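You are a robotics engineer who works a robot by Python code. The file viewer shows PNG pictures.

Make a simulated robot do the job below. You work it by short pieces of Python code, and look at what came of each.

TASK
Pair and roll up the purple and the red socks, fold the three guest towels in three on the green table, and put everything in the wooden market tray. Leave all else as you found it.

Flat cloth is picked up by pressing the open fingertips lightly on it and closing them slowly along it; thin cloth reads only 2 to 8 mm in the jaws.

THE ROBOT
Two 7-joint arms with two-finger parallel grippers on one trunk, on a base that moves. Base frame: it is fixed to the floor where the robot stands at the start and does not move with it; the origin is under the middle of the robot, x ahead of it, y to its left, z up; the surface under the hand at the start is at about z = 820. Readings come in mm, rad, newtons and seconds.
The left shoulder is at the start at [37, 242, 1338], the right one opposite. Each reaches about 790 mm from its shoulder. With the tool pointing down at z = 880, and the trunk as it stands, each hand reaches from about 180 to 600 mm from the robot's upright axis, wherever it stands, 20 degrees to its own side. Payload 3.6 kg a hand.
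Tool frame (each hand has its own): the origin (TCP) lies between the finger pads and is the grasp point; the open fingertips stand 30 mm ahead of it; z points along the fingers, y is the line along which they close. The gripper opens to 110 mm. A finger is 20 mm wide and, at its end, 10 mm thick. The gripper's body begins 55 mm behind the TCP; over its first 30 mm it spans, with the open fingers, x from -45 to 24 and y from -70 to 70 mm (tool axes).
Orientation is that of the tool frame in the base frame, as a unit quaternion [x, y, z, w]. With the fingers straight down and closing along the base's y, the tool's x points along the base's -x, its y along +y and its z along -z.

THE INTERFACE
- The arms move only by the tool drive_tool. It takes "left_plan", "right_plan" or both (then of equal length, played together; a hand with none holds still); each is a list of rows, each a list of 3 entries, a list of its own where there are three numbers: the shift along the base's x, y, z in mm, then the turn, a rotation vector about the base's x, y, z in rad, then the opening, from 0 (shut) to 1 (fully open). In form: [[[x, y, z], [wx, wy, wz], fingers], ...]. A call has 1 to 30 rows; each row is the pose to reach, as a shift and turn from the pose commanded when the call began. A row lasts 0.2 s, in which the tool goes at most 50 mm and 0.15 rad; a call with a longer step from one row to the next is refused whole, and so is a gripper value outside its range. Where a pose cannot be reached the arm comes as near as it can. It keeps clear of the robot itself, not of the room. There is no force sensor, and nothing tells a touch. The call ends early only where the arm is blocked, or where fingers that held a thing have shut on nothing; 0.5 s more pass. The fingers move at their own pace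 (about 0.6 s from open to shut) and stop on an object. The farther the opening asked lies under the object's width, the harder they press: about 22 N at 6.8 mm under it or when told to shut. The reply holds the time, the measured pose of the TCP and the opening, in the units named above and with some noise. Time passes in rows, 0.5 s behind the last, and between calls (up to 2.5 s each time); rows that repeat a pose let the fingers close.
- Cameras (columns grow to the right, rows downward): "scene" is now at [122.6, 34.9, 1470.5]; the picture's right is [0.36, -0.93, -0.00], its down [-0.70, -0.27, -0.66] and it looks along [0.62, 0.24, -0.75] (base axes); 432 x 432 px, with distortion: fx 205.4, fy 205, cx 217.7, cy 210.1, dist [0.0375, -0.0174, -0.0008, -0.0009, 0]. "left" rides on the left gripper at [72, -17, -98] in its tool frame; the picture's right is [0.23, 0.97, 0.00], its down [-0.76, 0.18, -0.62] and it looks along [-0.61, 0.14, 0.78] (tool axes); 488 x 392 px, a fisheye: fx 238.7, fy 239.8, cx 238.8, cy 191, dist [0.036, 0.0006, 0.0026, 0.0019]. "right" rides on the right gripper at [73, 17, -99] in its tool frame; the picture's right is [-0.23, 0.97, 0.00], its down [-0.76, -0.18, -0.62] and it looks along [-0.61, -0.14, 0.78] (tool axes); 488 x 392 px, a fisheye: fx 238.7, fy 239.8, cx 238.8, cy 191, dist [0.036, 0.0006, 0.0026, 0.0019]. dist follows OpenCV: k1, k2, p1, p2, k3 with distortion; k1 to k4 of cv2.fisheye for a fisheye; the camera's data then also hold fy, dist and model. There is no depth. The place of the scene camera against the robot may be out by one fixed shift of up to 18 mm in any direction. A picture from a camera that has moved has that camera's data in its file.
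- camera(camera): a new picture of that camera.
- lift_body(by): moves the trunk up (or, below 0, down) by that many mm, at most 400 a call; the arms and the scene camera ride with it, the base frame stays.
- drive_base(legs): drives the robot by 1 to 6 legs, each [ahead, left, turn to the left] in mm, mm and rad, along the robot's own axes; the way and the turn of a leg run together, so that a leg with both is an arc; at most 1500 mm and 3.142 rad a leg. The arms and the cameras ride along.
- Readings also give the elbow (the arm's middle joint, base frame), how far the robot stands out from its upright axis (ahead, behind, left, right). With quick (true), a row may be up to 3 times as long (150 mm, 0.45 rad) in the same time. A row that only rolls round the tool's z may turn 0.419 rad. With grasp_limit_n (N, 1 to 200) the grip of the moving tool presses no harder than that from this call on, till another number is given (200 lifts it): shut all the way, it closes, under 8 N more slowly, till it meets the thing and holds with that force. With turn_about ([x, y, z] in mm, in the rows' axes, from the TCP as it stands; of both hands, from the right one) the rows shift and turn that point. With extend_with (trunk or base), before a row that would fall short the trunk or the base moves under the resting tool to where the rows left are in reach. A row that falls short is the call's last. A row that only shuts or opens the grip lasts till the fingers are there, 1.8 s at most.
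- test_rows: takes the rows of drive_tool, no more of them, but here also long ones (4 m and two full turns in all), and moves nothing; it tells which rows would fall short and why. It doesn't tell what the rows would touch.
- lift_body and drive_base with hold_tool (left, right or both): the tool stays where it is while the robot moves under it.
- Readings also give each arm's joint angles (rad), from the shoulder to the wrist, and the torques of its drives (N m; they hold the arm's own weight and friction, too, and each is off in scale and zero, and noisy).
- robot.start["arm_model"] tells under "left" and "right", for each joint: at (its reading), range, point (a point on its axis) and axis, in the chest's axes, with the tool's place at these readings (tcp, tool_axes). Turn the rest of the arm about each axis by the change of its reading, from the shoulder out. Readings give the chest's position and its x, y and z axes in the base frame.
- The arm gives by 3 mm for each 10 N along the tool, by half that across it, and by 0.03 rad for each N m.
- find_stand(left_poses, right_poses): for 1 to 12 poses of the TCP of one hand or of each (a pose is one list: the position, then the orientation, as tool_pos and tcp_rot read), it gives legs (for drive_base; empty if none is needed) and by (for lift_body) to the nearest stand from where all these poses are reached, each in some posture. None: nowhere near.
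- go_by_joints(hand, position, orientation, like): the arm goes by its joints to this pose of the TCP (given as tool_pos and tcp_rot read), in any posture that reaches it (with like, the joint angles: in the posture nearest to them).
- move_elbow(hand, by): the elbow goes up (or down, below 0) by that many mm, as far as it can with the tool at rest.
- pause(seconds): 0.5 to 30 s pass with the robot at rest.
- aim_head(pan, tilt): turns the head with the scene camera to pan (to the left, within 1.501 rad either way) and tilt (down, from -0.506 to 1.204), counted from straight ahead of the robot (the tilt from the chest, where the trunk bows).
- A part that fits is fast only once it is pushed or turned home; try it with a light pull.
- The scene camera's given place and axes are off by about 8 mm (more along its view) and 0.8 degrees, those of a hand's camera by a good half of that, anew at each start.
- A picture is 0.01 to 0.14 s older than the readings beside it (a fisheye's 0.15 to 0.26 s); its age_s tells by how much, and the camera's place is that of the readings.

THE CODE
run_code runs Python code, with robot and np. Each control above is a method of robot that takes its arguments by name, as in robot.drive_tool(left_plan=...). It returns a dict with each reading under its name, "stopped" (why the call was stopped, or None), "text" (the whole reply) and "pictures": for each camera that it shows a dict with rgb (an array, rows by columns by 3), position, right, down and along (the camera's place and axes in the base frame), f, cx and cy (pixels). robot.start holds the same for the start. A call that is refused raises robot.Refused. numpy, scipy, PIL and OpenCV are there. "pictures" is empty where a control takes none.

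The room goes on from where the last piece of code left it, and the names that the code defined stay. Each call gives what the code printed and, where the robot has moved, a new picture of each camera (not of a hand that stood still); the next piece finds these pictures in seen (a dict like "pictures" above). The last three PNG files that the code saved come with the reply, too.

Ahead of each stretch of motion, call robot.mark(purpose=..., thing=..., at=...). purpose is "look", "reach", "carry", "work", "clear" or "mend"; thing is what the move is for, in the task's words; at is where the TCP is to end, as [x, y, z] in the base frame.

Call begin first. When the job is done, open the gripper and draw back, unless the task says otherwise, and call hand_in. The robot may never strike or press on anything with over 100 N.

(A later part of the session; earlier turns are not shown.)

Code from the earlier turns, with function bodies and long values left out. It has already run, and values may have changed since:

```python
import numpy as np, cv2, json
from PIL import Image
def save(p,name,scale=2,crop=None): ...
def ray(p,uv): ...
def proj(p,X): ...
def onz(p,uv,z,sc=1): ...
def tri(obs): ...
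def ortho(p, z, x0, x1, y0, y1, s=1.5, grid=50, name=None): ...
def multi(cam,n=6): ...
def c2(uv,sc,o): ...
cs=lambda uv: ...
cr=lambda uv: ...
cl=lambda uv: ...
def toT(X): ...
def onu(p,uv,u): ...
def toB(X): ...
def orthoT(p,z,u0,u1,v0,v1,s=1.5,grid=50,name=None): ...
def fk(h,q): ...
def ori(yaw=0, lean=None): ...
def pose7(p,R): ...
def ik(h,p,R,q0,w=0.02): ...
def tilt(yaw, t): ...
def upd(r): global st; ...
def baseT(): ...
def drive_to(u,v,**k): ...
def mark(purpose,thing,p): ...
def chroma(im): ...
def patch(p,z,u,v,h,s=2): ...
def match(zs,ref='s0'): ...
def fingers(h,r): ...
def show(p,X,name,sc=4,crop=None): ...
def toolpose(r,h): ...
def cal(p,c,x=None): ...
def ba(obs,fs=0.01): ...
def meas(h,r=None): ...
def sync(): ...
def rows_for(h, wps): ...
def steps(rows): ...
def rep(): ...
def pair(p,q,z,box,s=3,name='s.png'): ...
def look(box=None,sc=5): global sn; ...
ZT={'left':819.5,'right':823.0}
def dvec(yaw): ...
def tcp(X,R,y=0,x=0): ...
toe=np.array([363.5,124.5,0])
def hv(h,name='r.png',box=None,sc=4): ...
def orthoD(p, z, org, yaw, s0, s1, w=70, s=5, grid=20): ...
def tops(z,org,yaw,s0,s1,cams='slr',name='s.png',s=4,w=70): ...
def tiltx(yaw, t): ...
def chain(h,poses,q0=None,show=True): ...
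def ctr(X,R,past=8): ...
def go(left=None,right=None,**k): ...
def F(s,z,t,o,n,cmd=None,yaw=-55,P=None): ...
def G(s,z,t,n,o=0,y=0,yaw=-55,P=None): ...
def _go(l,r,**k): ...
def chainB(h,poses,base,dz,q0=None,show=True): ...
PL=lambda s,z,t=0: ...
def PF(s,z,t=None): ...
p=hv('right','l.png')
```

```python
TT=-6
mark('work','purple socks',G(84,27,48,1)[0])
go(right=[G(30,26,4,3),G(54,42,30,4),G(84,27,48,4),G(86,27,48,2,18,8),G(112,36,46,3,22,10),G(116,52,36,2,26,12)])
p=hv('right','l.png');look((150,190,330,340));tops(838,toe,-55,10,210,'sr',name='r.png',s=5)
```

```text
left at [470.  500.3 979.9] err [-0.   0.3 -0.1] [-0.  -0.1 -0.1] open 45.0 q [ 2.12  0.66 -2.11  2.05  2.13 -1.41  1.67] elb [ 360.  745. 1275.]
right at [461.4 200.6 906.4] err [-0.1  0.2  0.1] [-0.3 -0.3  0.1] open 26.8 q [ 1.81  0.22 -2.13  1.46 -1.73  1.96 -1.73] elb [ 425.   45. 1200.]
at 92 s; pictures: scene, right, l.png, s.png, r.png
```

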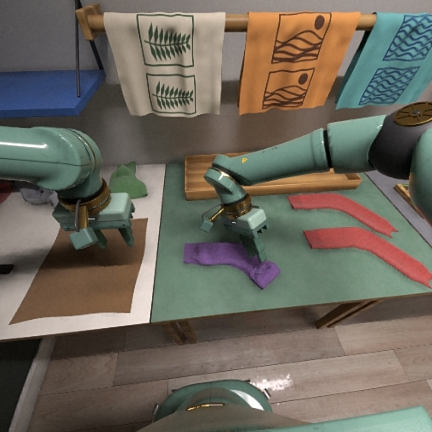

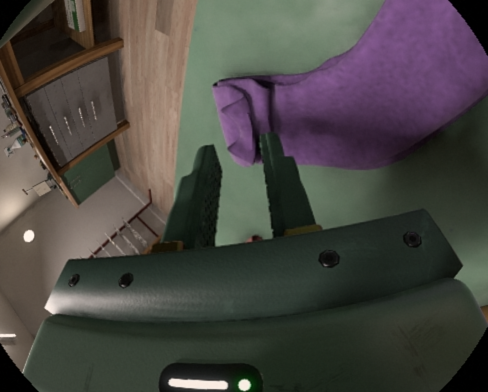

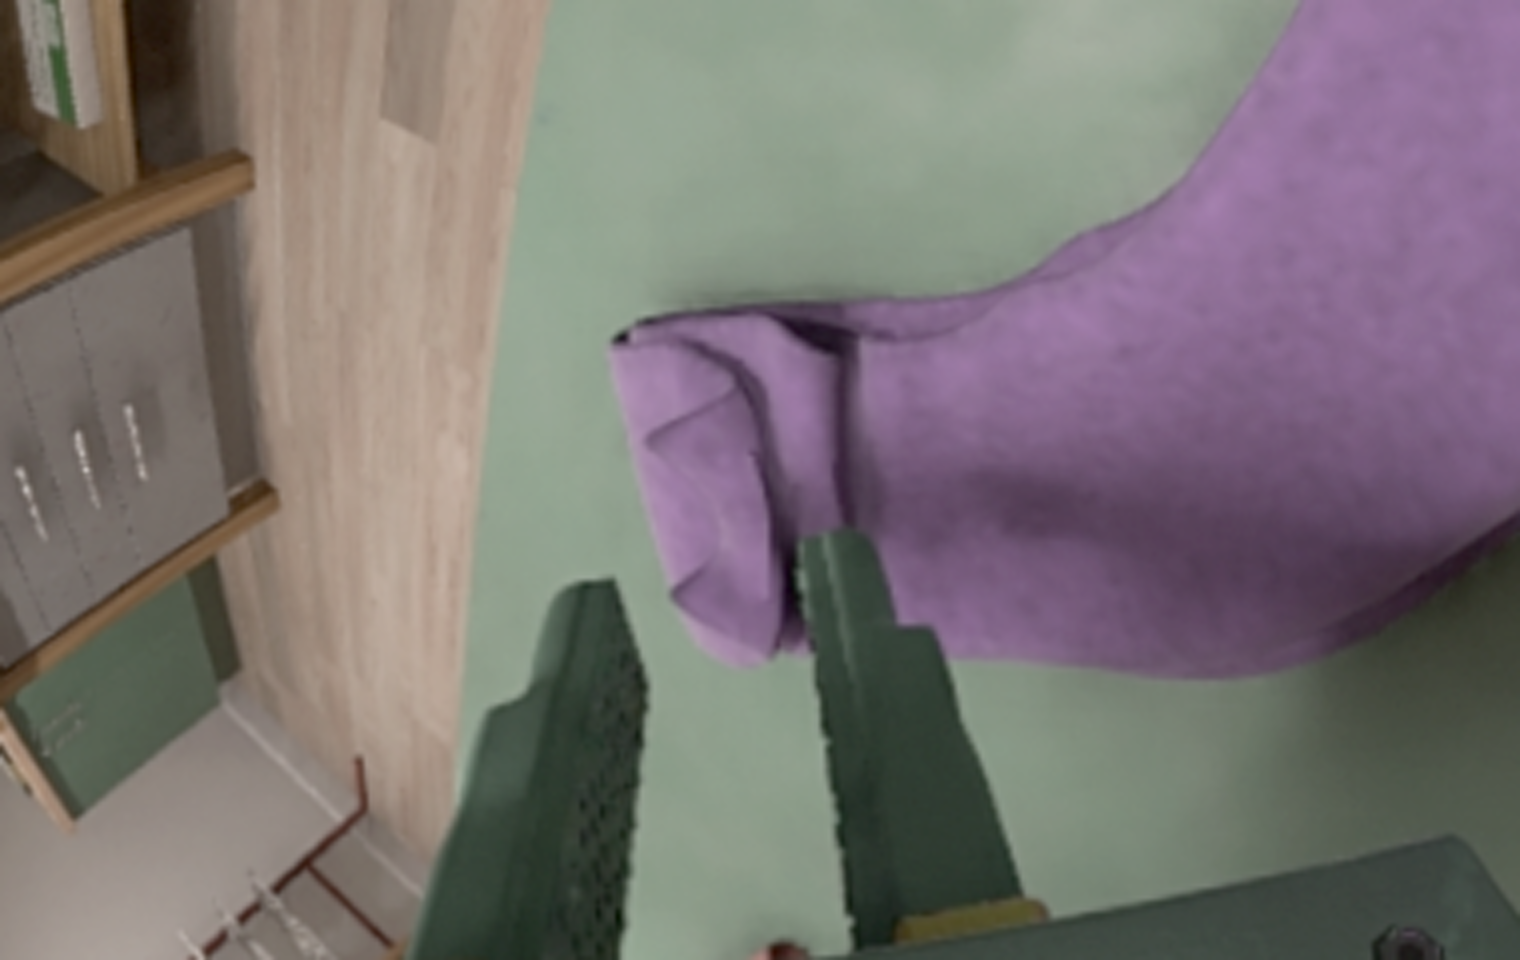

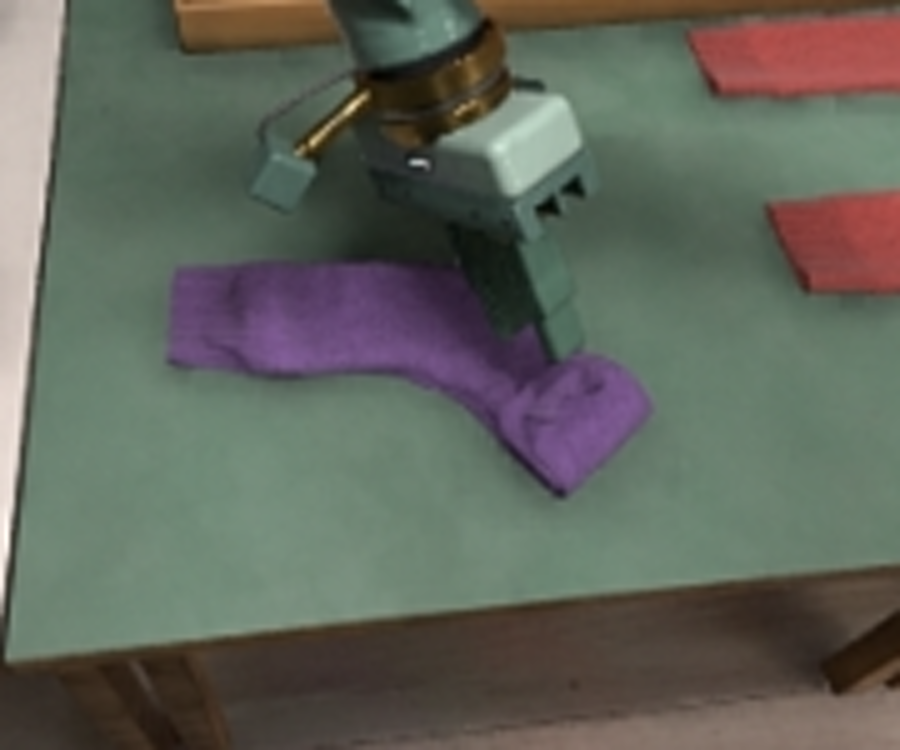

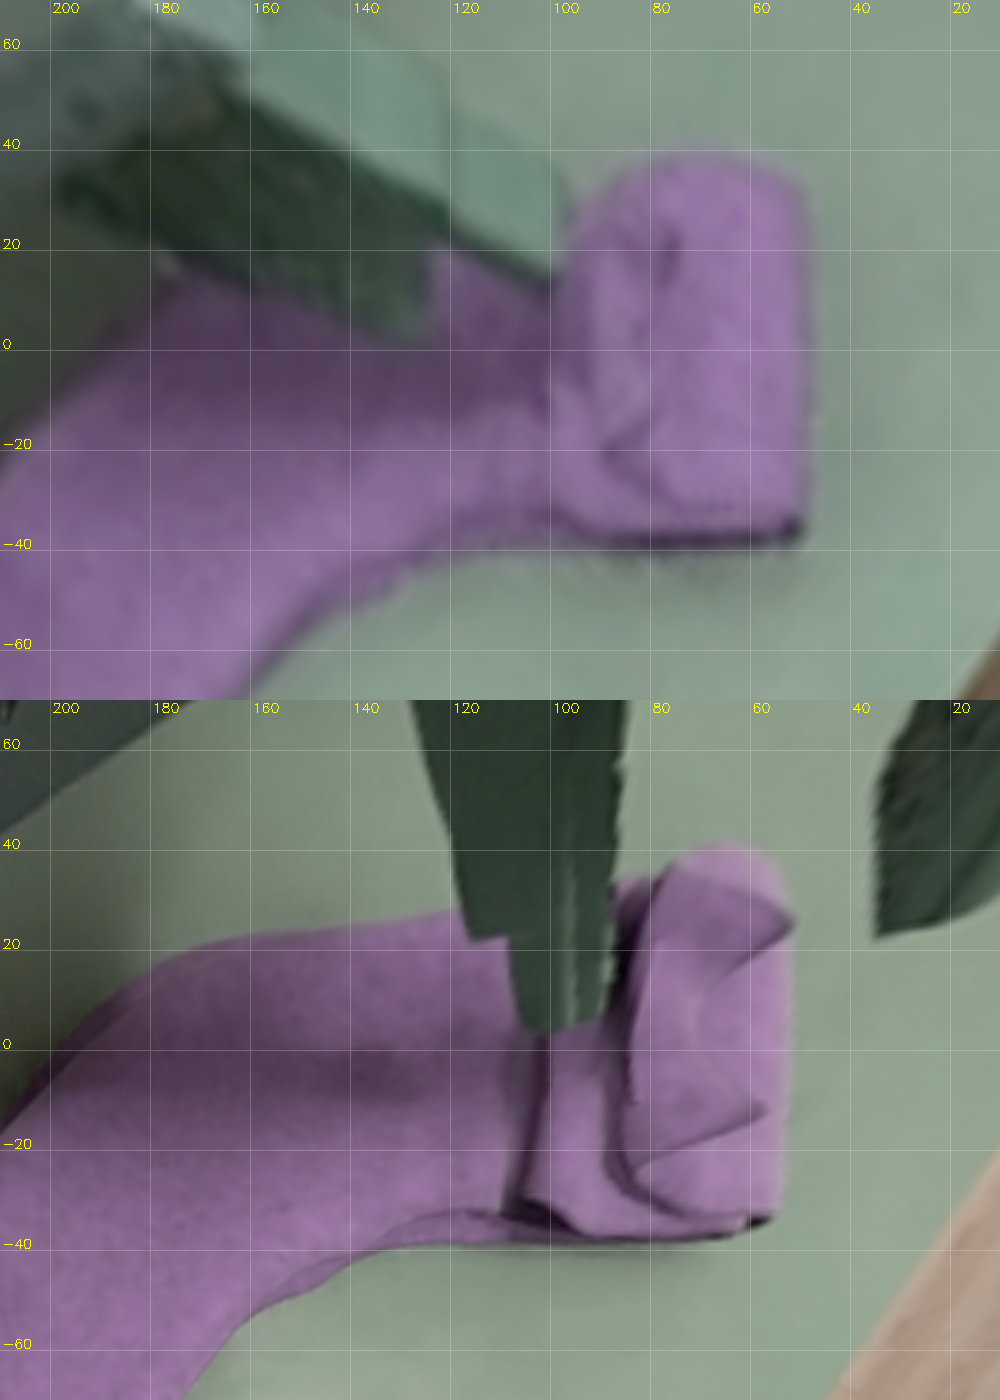

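```python
TT=-3
go(right=[F(90,52,10,36,4),F(58,36,-12,40,4),F(58,22,-14,42,2),F(94,20,-12,56,4),F(80,34,-16,44,3)])
p=hv('right','l.png');Image.fromarray(np.hstack([orthoD(p,830,toe,-55,0,160,s=5),orthoD(p,843,toe,-55,0,160,s=5)])).save('r.png')
```

```text
left at [469.8 500.1 980. ] err [-0.2  0.1  0. ] [-0.  -0.1 -0.1] open 45.0 q [ 2.12  0.66 -2.11  2.05  2.13 -1.41  1.67] elb [ 360.  745. 1275.]
right at [403.  155.8 879.5] err [-0.2 -0.2 -0.3] [ 0.   0.2 -0.2] open 43.9 q [ 1.72  0.91 -2.1   2.39 -2.57  1.26 -0.87] elb [ 328. -141. 1172.]
at 96 s; pictures: scene, right, l.png, r.png
```

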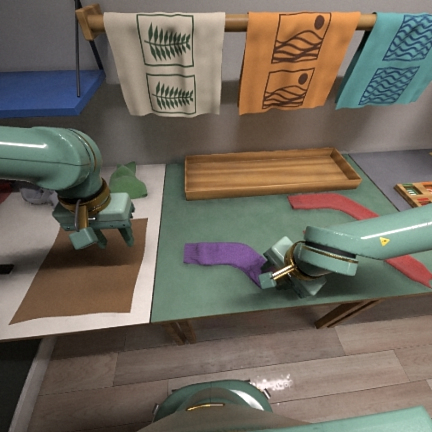

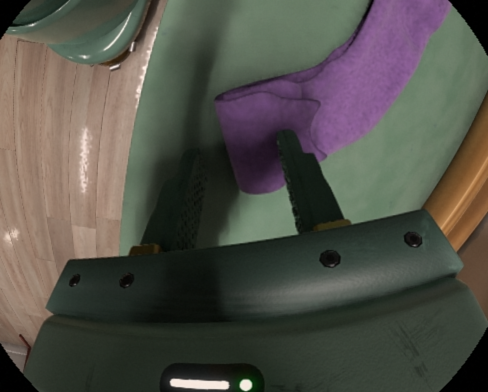

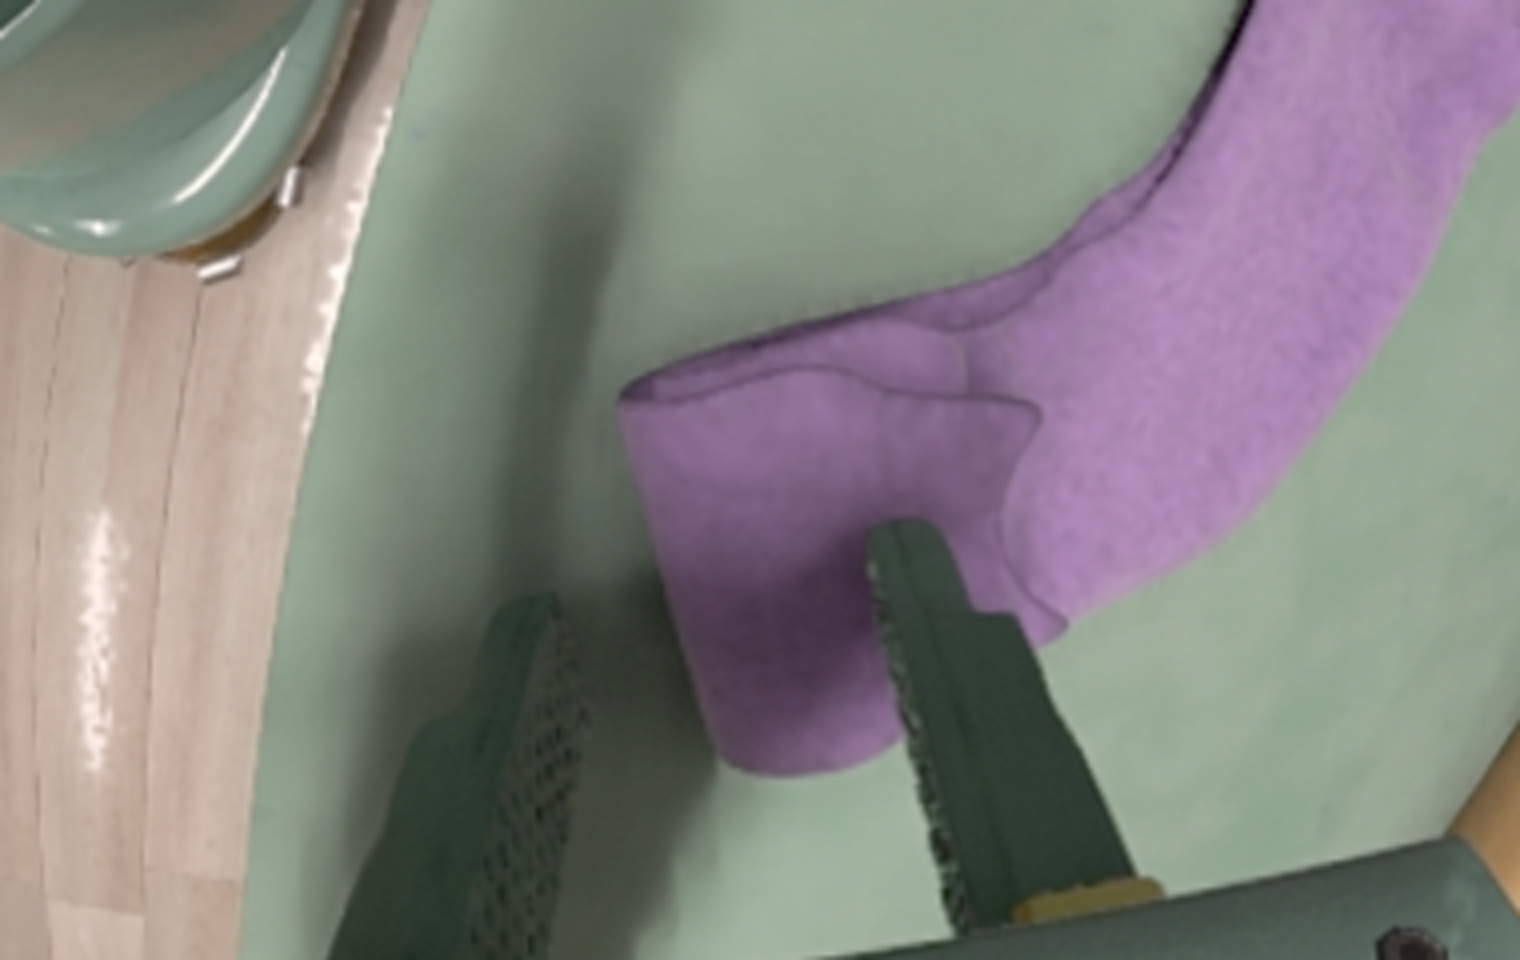

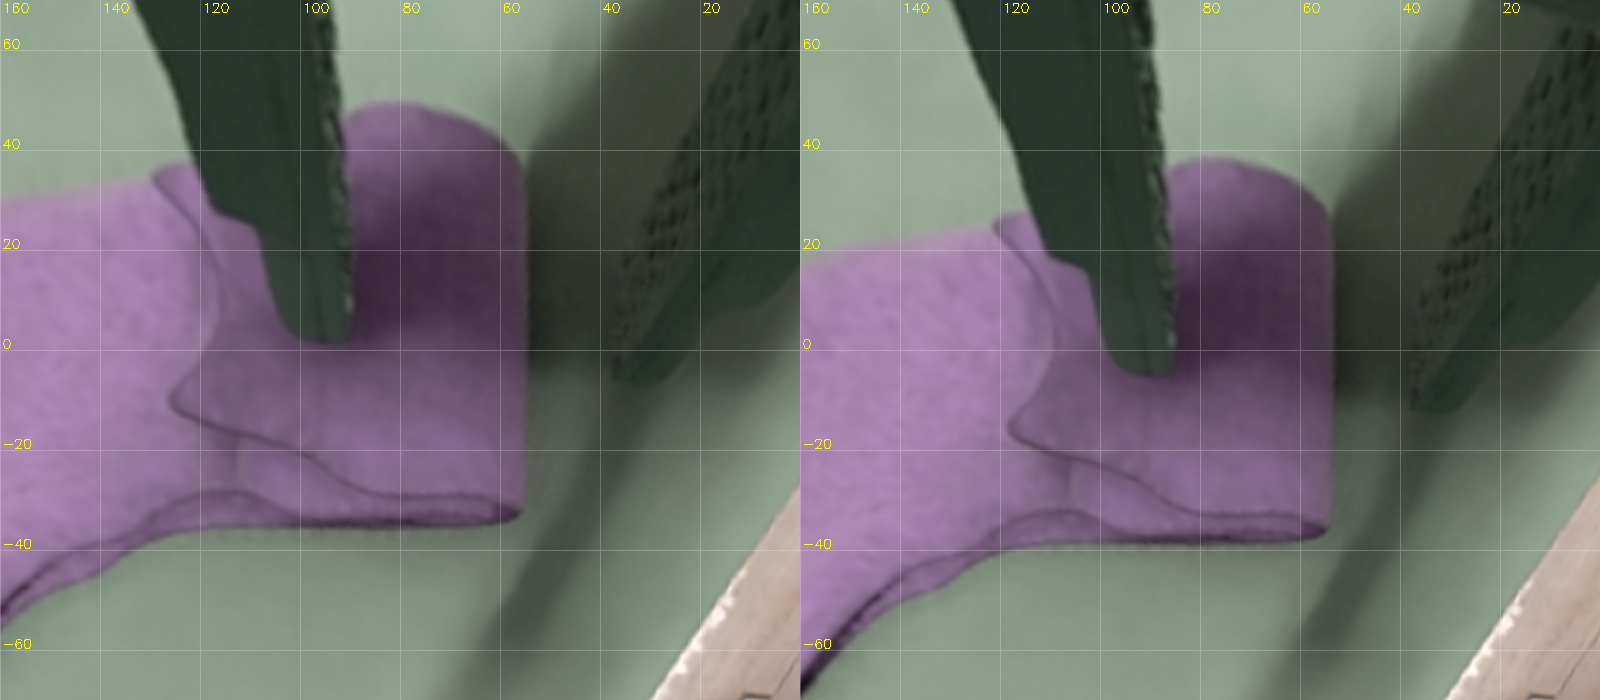

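```python
TT=-1
go(right=[F(82,22,-13,38,2),F(82,10.5,-13,38,3),F(82,9.5,-19,20,3),F(81,9,-24,9,3),F(81,9,-24,6,1,0)]);_=hv('right','l.png')
go(right=[G(86,32,-2,4),G(112,47,26,4)]);_=hv('right','r.png');look((150,190,330,340))
```

```text
left at [469.7 500.2 980.1] err [-0.3  0.2  0.1] [-0.  -0.1 -0.1] open 45.0 q [ 2.12  0.66 -2.11  2.05  2.13 -1.41  1.67] elb [ 360.  745. 1275.]
right at [416.4 163.  858.8] err [-0.6 -0.3  0.6] [-0.1  0.1 -0.2] open 6.1 q [ 1.6   0.93 -2.08  2.36 -2.79  1.16 -0.77] elb [ 320. -145. 1147.]
left at [469.8 500.1 980.1] err [-0.2  0.1  0.1] [-0.  -0.1 -0.1] open 45.0 q [ 2.12  0.66 -2.11  2.05  2.13 -1.41  1.67] elb [ 360.  745. 1275.]
right at [464.7 197.5 897.4] err [-0.7  0.4  0.4] [-0.  -0.2 -0.3] open 5.8 q [ 1.83  0.32 -2.1   1.6  -1.75  1.74 -1.57] elb [ 419.   15. 1204.]
at 106 s; pictures: scene, right, l.png, r.png, s.png
```

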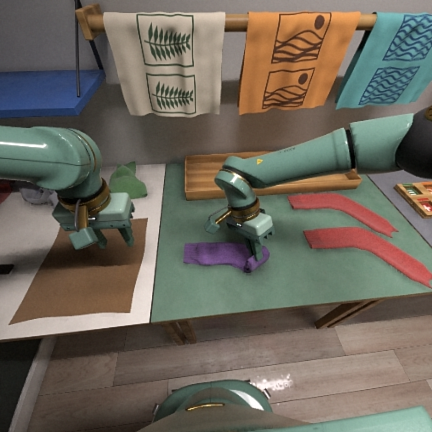

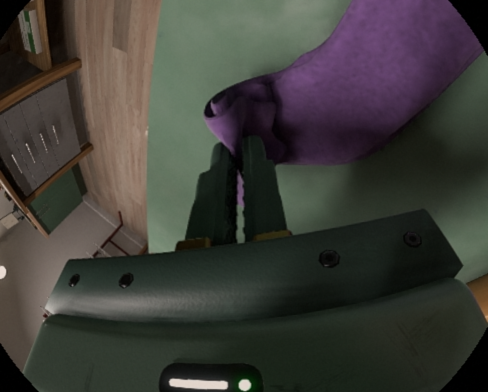

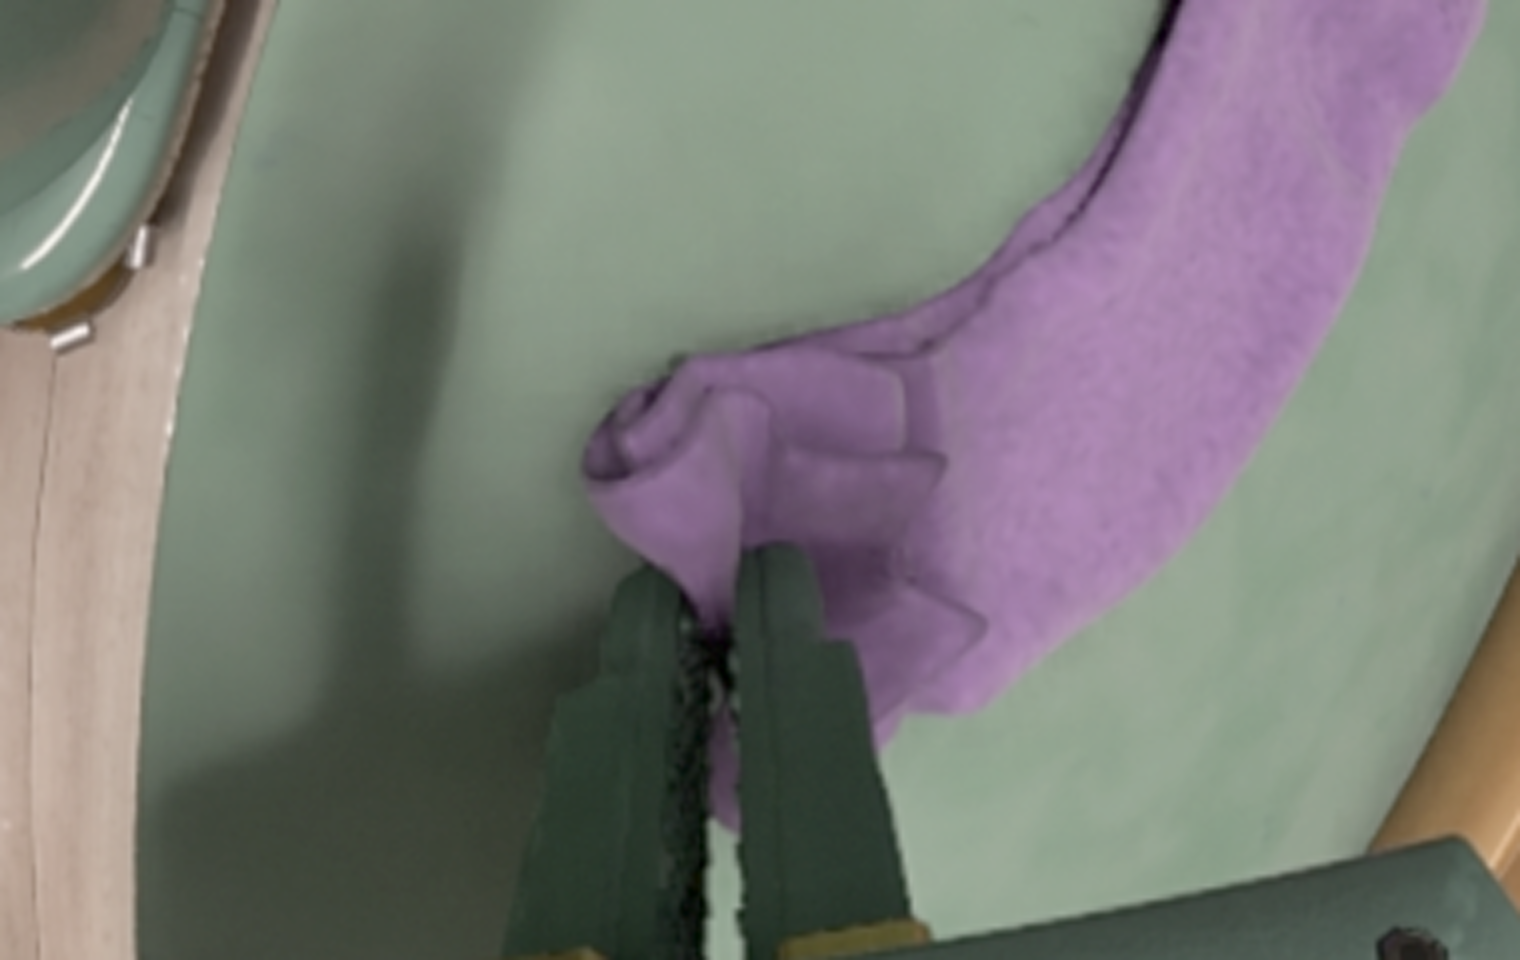

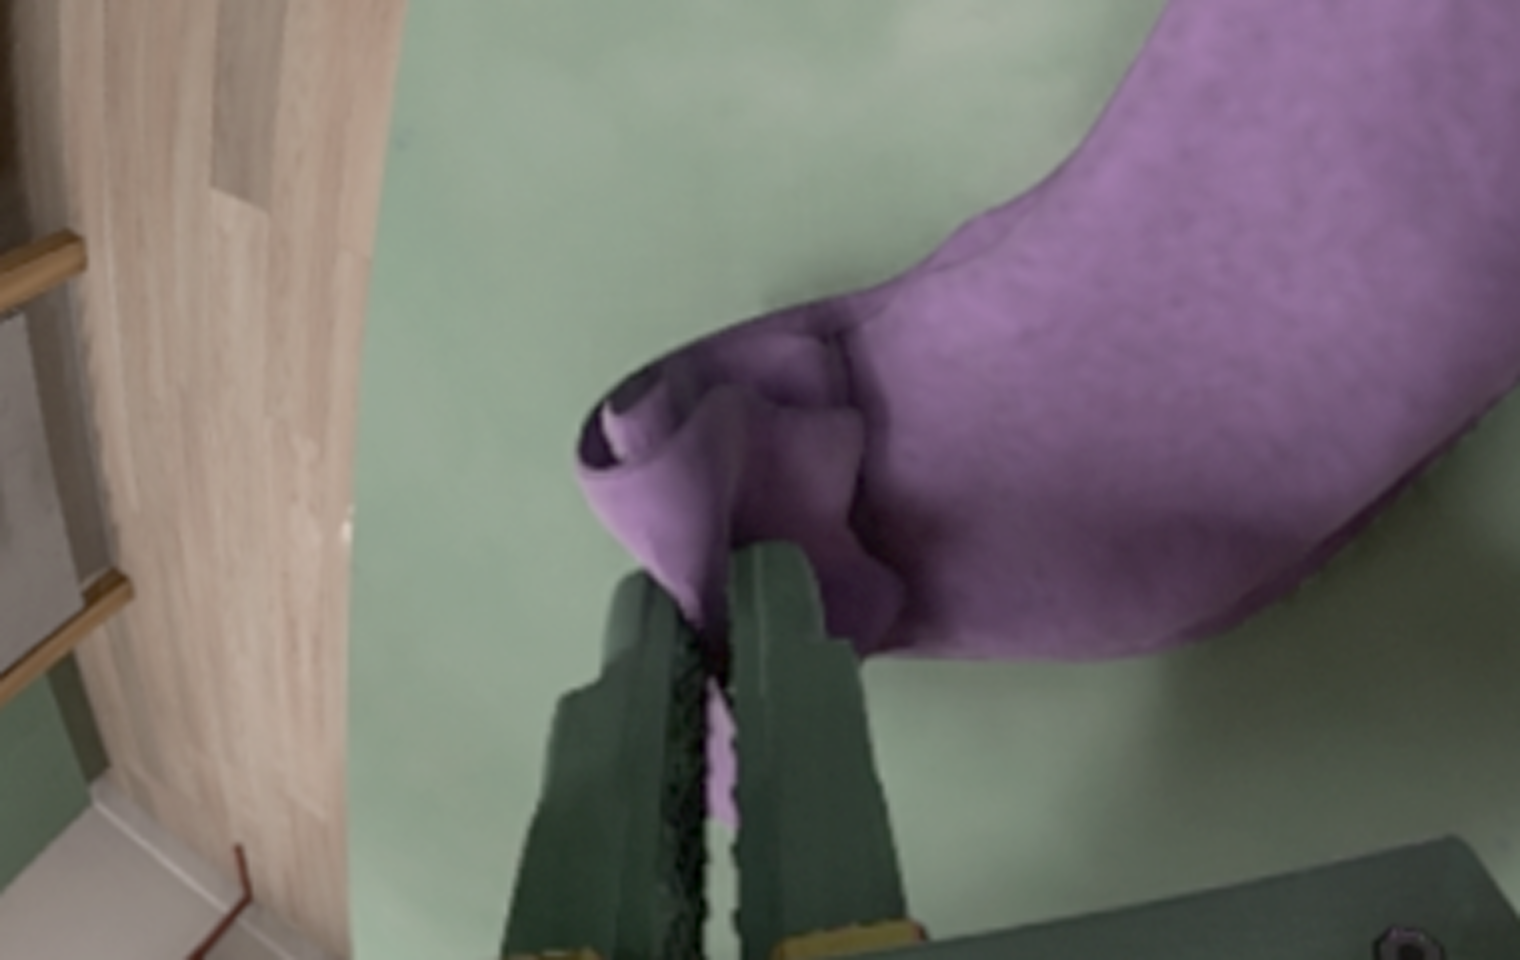

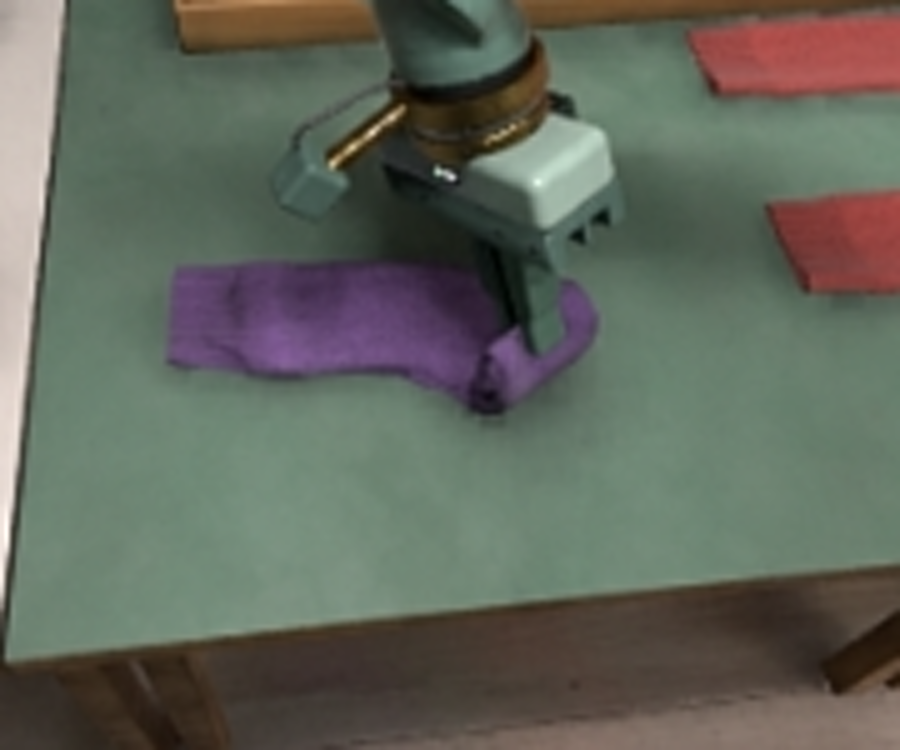

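```python
go(right=[G(136,42,44,3),G(150,24,50,3),G(152,24,50,2,20,9),G(180,30,48,3,24,11),G(184,48,38,2,28,13)])
p=hv('right','l.png');look((150,190,330,340));tops(840,toe,-55,60,260,'sr',name='r.png',s=5)
```

```text
left at [469.8 500.2 979.9] err [-0.2  0.2 -0.1] [-0.  -0.1 -0.1] open 45.0 q [ 2.12  0.66 -2.11  2.05  2.13 -1.41  1.67] elb [ 360.  745. 1275.]
right at [520.3 235.7 902.7] err [-0.   0.1  0.1] [-0.2 -0.  -0. ] open 28.2 q [ 1.68  0.01 -2.06  0.96 -1.94  2.26 -2.11] elb [ 427.  112. 1162.]
at 113 s; pictures: scene, right, l.png, s.png, r.png
```

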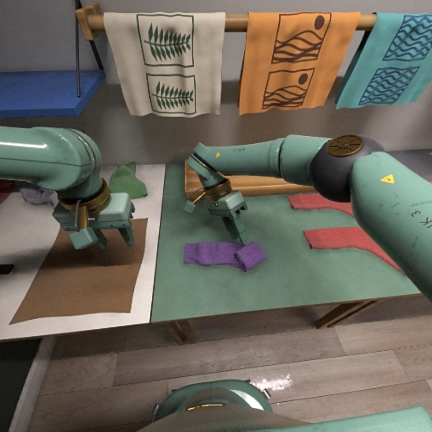

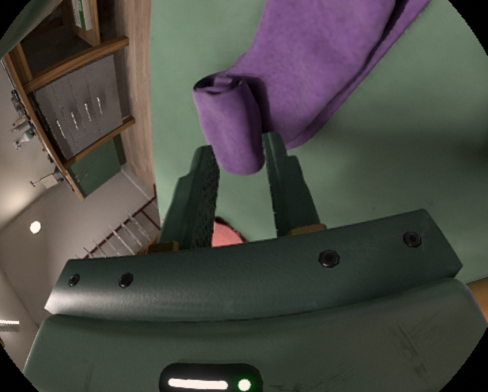

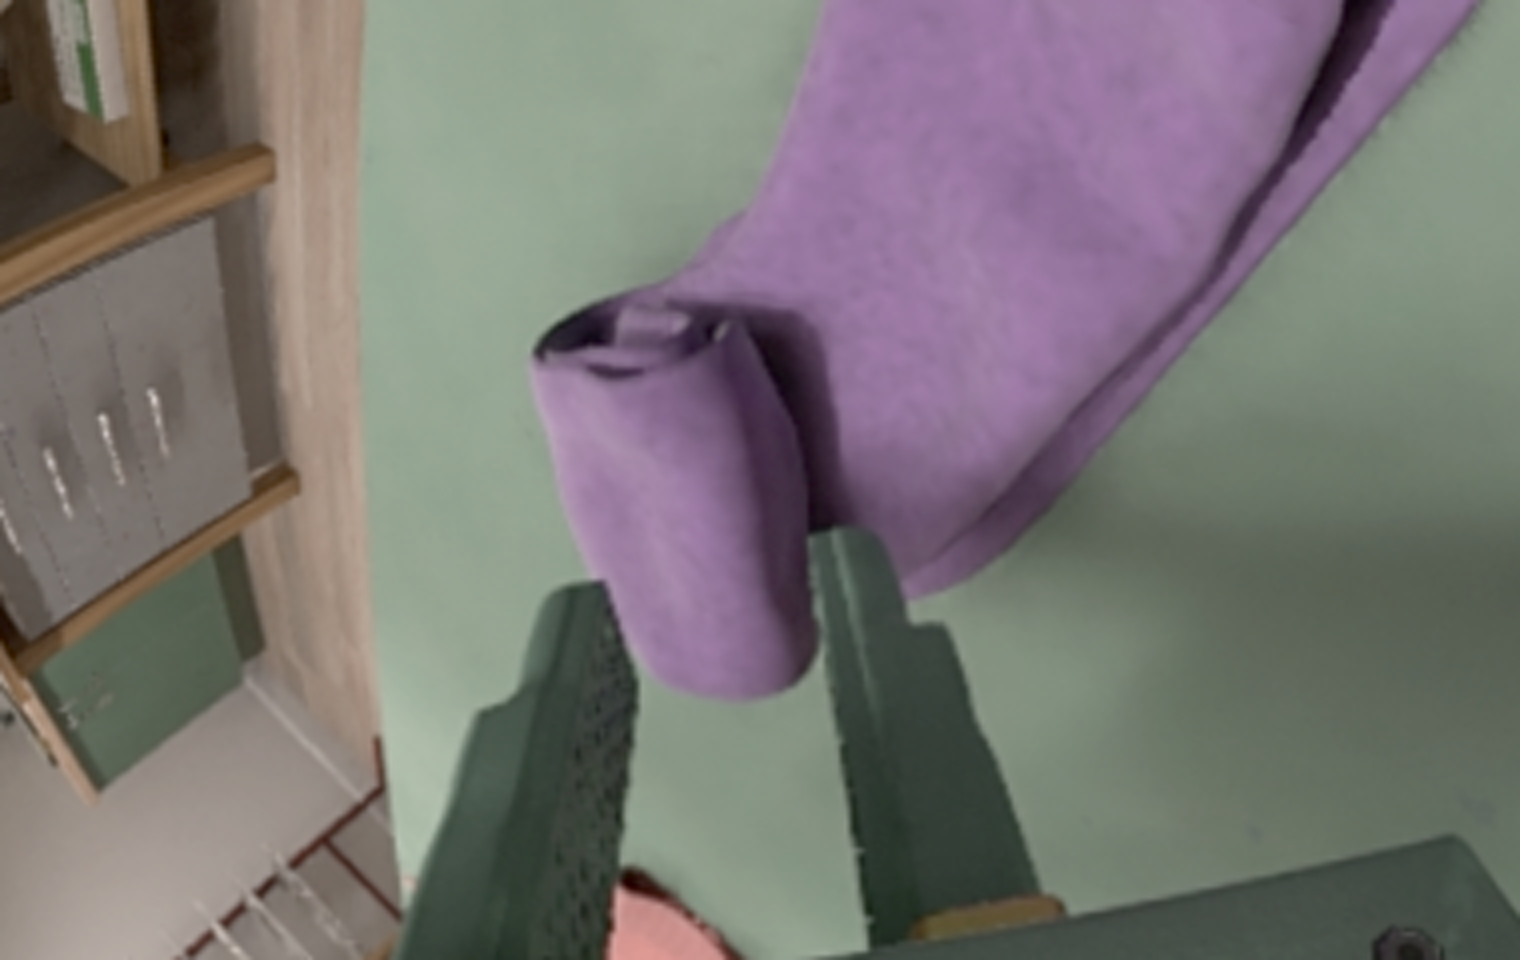

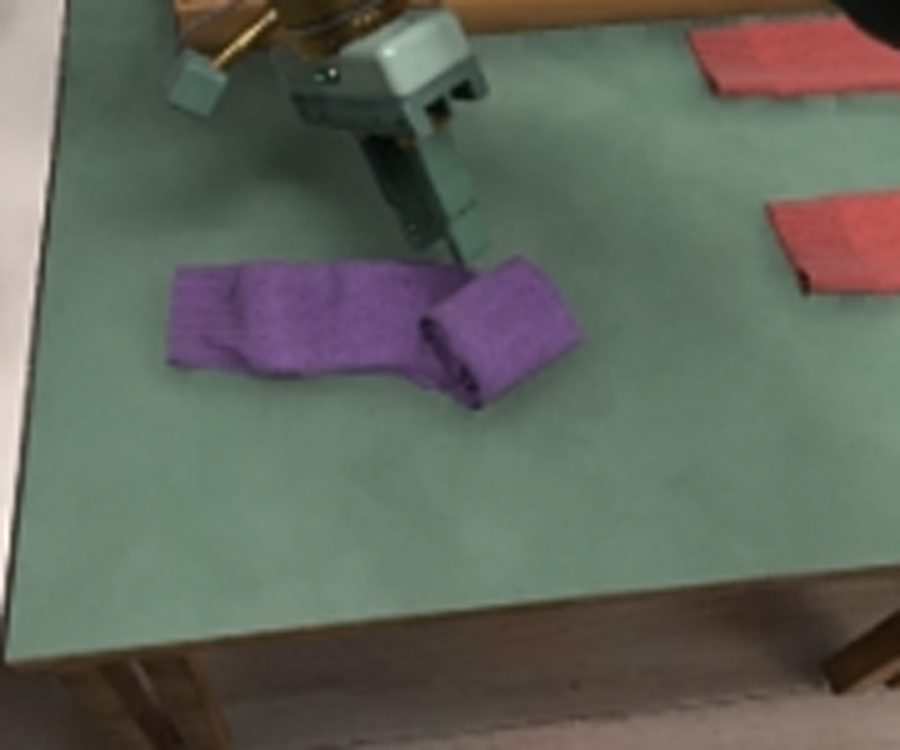

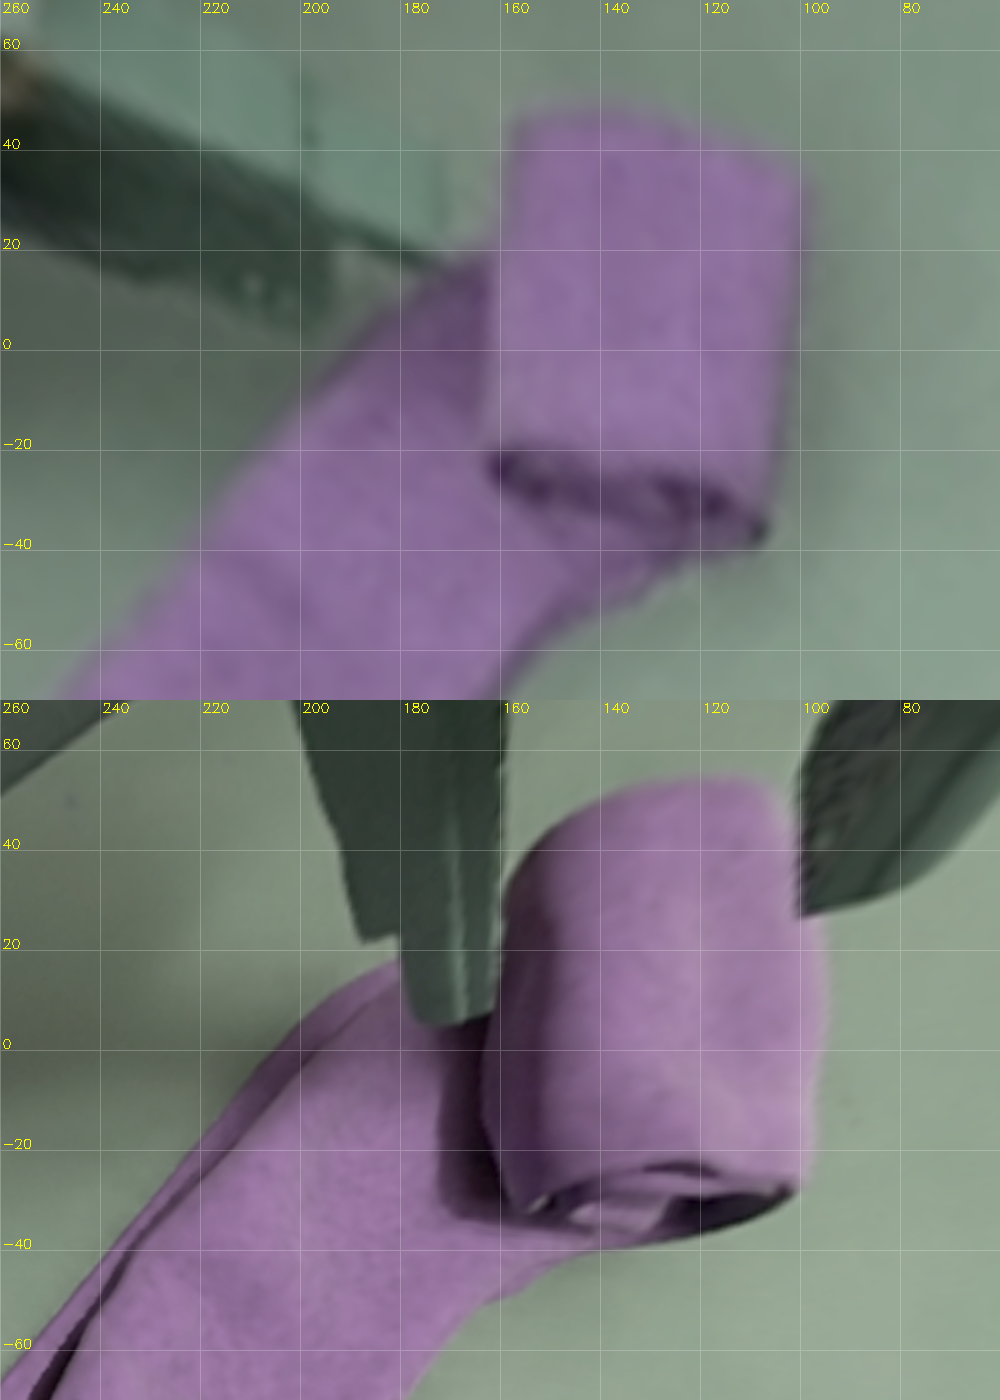

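```python
a=orthoT(cal(multi('scene'),'s'),828,380,600,120,420,s=3,grid=20);b=orthoT(cal(multi('left',4),'l'),828,380,600,120,420,s=3,grid=20)
Image.fromarray(np.vstack([a,b])).save('s.png')
print(PF(105,0,2),PF(135,0,2),PF(165,0,2))
```

```text
[450.65811752 183.08722173 823.        ] [475.23267885 200.29451482 823.        ] [499.80724018 217.50180791 823.        ]
at 113 s; pictures: s.png
```

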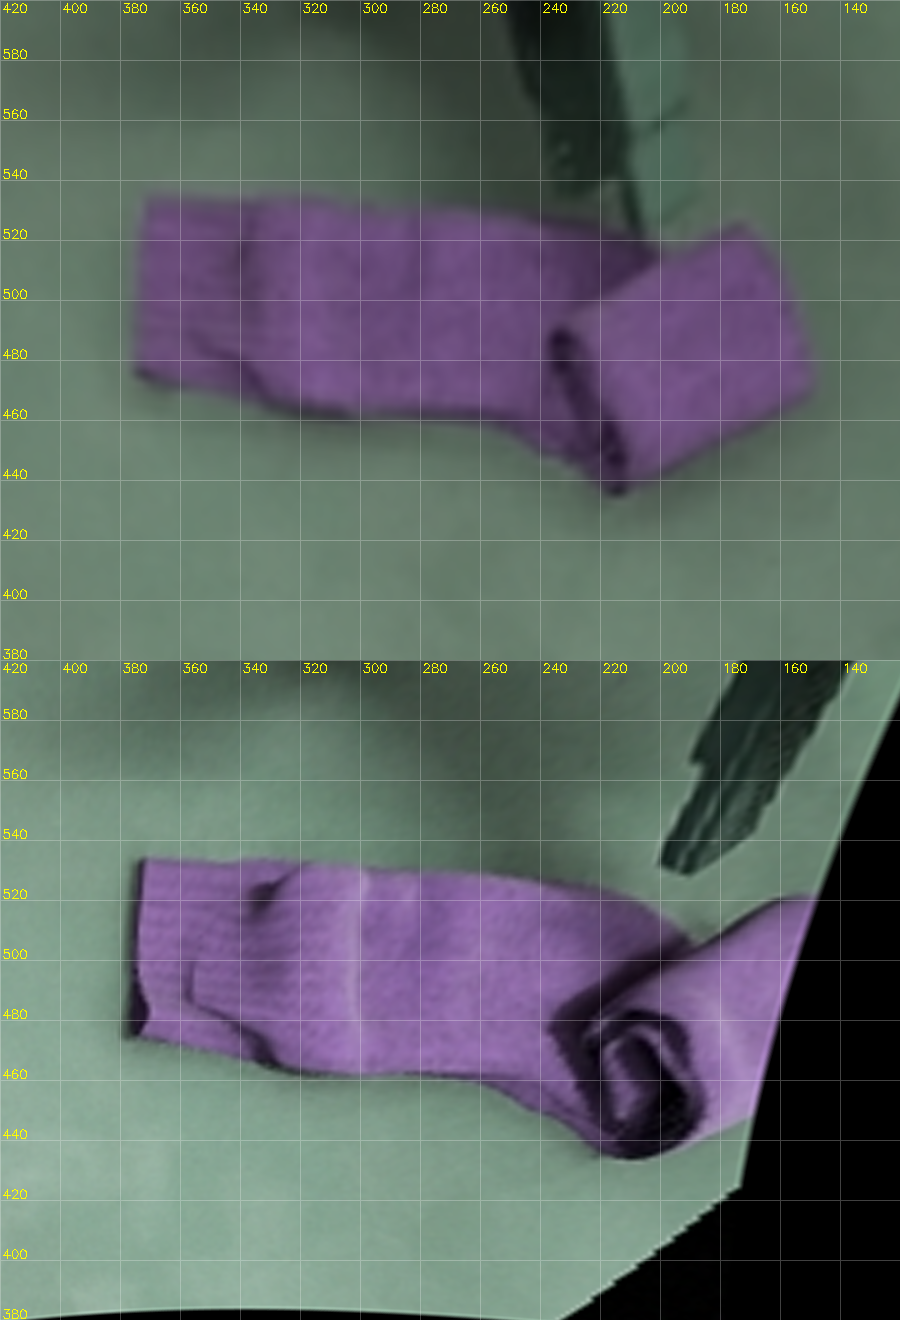

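```python
TT=1
def PL(v,z,t=None): return np.array([492+(v-250)*0.07,v,ZT['right']+z])
def PX(a,z,t=None): return np.array([a[0],a[1],ZT['right']+z])
W=[F(165,58,12,42,4,yaw=-57),F(137,50,-16,42,4,yaw=-57),F(136,16,-18,42,4,yaw=-57)]
W2=[F(135,14,-23,24,3,yaw=-57),F(134,12.5,-27,13,3,yaw=-57),F(134,12.5,-27,10,1,0,yaw=-57)]
W3=[G((474,204),38,-5,4,yaw=-48,P=PX),G((484,230),54,22,4,yaw=-28,P=PX),G((490,252),48,40,3,yaw=-10,P=PX),G((492,264),30,48,3,yaw=-4,P=PX)]
go(right=W+W2,test=True);go(right=[(p,R,o,2) for p,R,o,n in W+W2+W3],test=True) if 0 else None
go(right=W+W2);_=hv('right','l.png')
go(right=W3,test=True)
go(right=W3[:2]);_=hv('right','r.png');look((150,190,330,340))
```

```text
24 {'right': (np.float64(11.4), np.float64(0.125))} every row is in reach
left at [469.7 500.1 980.1] err [-0.3  0.1  0.1] [-0.  -0.1 -0.1] open 45.0 q [ 2.12  0.66 -2.11  2.05  2.13 -1.41  1.67] elb [ 360.  745. 1275.]
right at [458.1 190.  860.9] err [-0.6 -0.7  0.9] [0.1 0.  0. ] open 8.8 q [ 1.35  0.87 -1.74  2.23 -2.8   1.27 -0.93] elb [ 321. -131. 1101.]
18 {'right': (np.float64(9.9), np.float64(0.127))} right hand would fall short: row 16, 17, 18 (row 16: the arm would meet the other arm; short by 3.0 mm and 0.017 rad; another posture of the arm reaches the last pose; with extend_with the robot looks for a place from which the rows are in reach)
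left at [469.8 500.  980.1] err [-0.2  0.   0.1] [-0.  -0.1 -0.1] open 45.0 q [ 2.12  0.66 -2.11  2.05  2.13 -1.41  1.67] elb [ 360.  745. 1275.]
right at [489.1 239.3 905.1] err [-0.2 -0.7  0.3] [ 0.1 -0.1 -0.1] open 8.4 q [ 1.76  0.22 -1.97  1.55 -2.03  1.89 -1.96] elb [ 426.   50. 1189.]
at 121 s; pictures: scene, right, l.png, r.png, s.png
```

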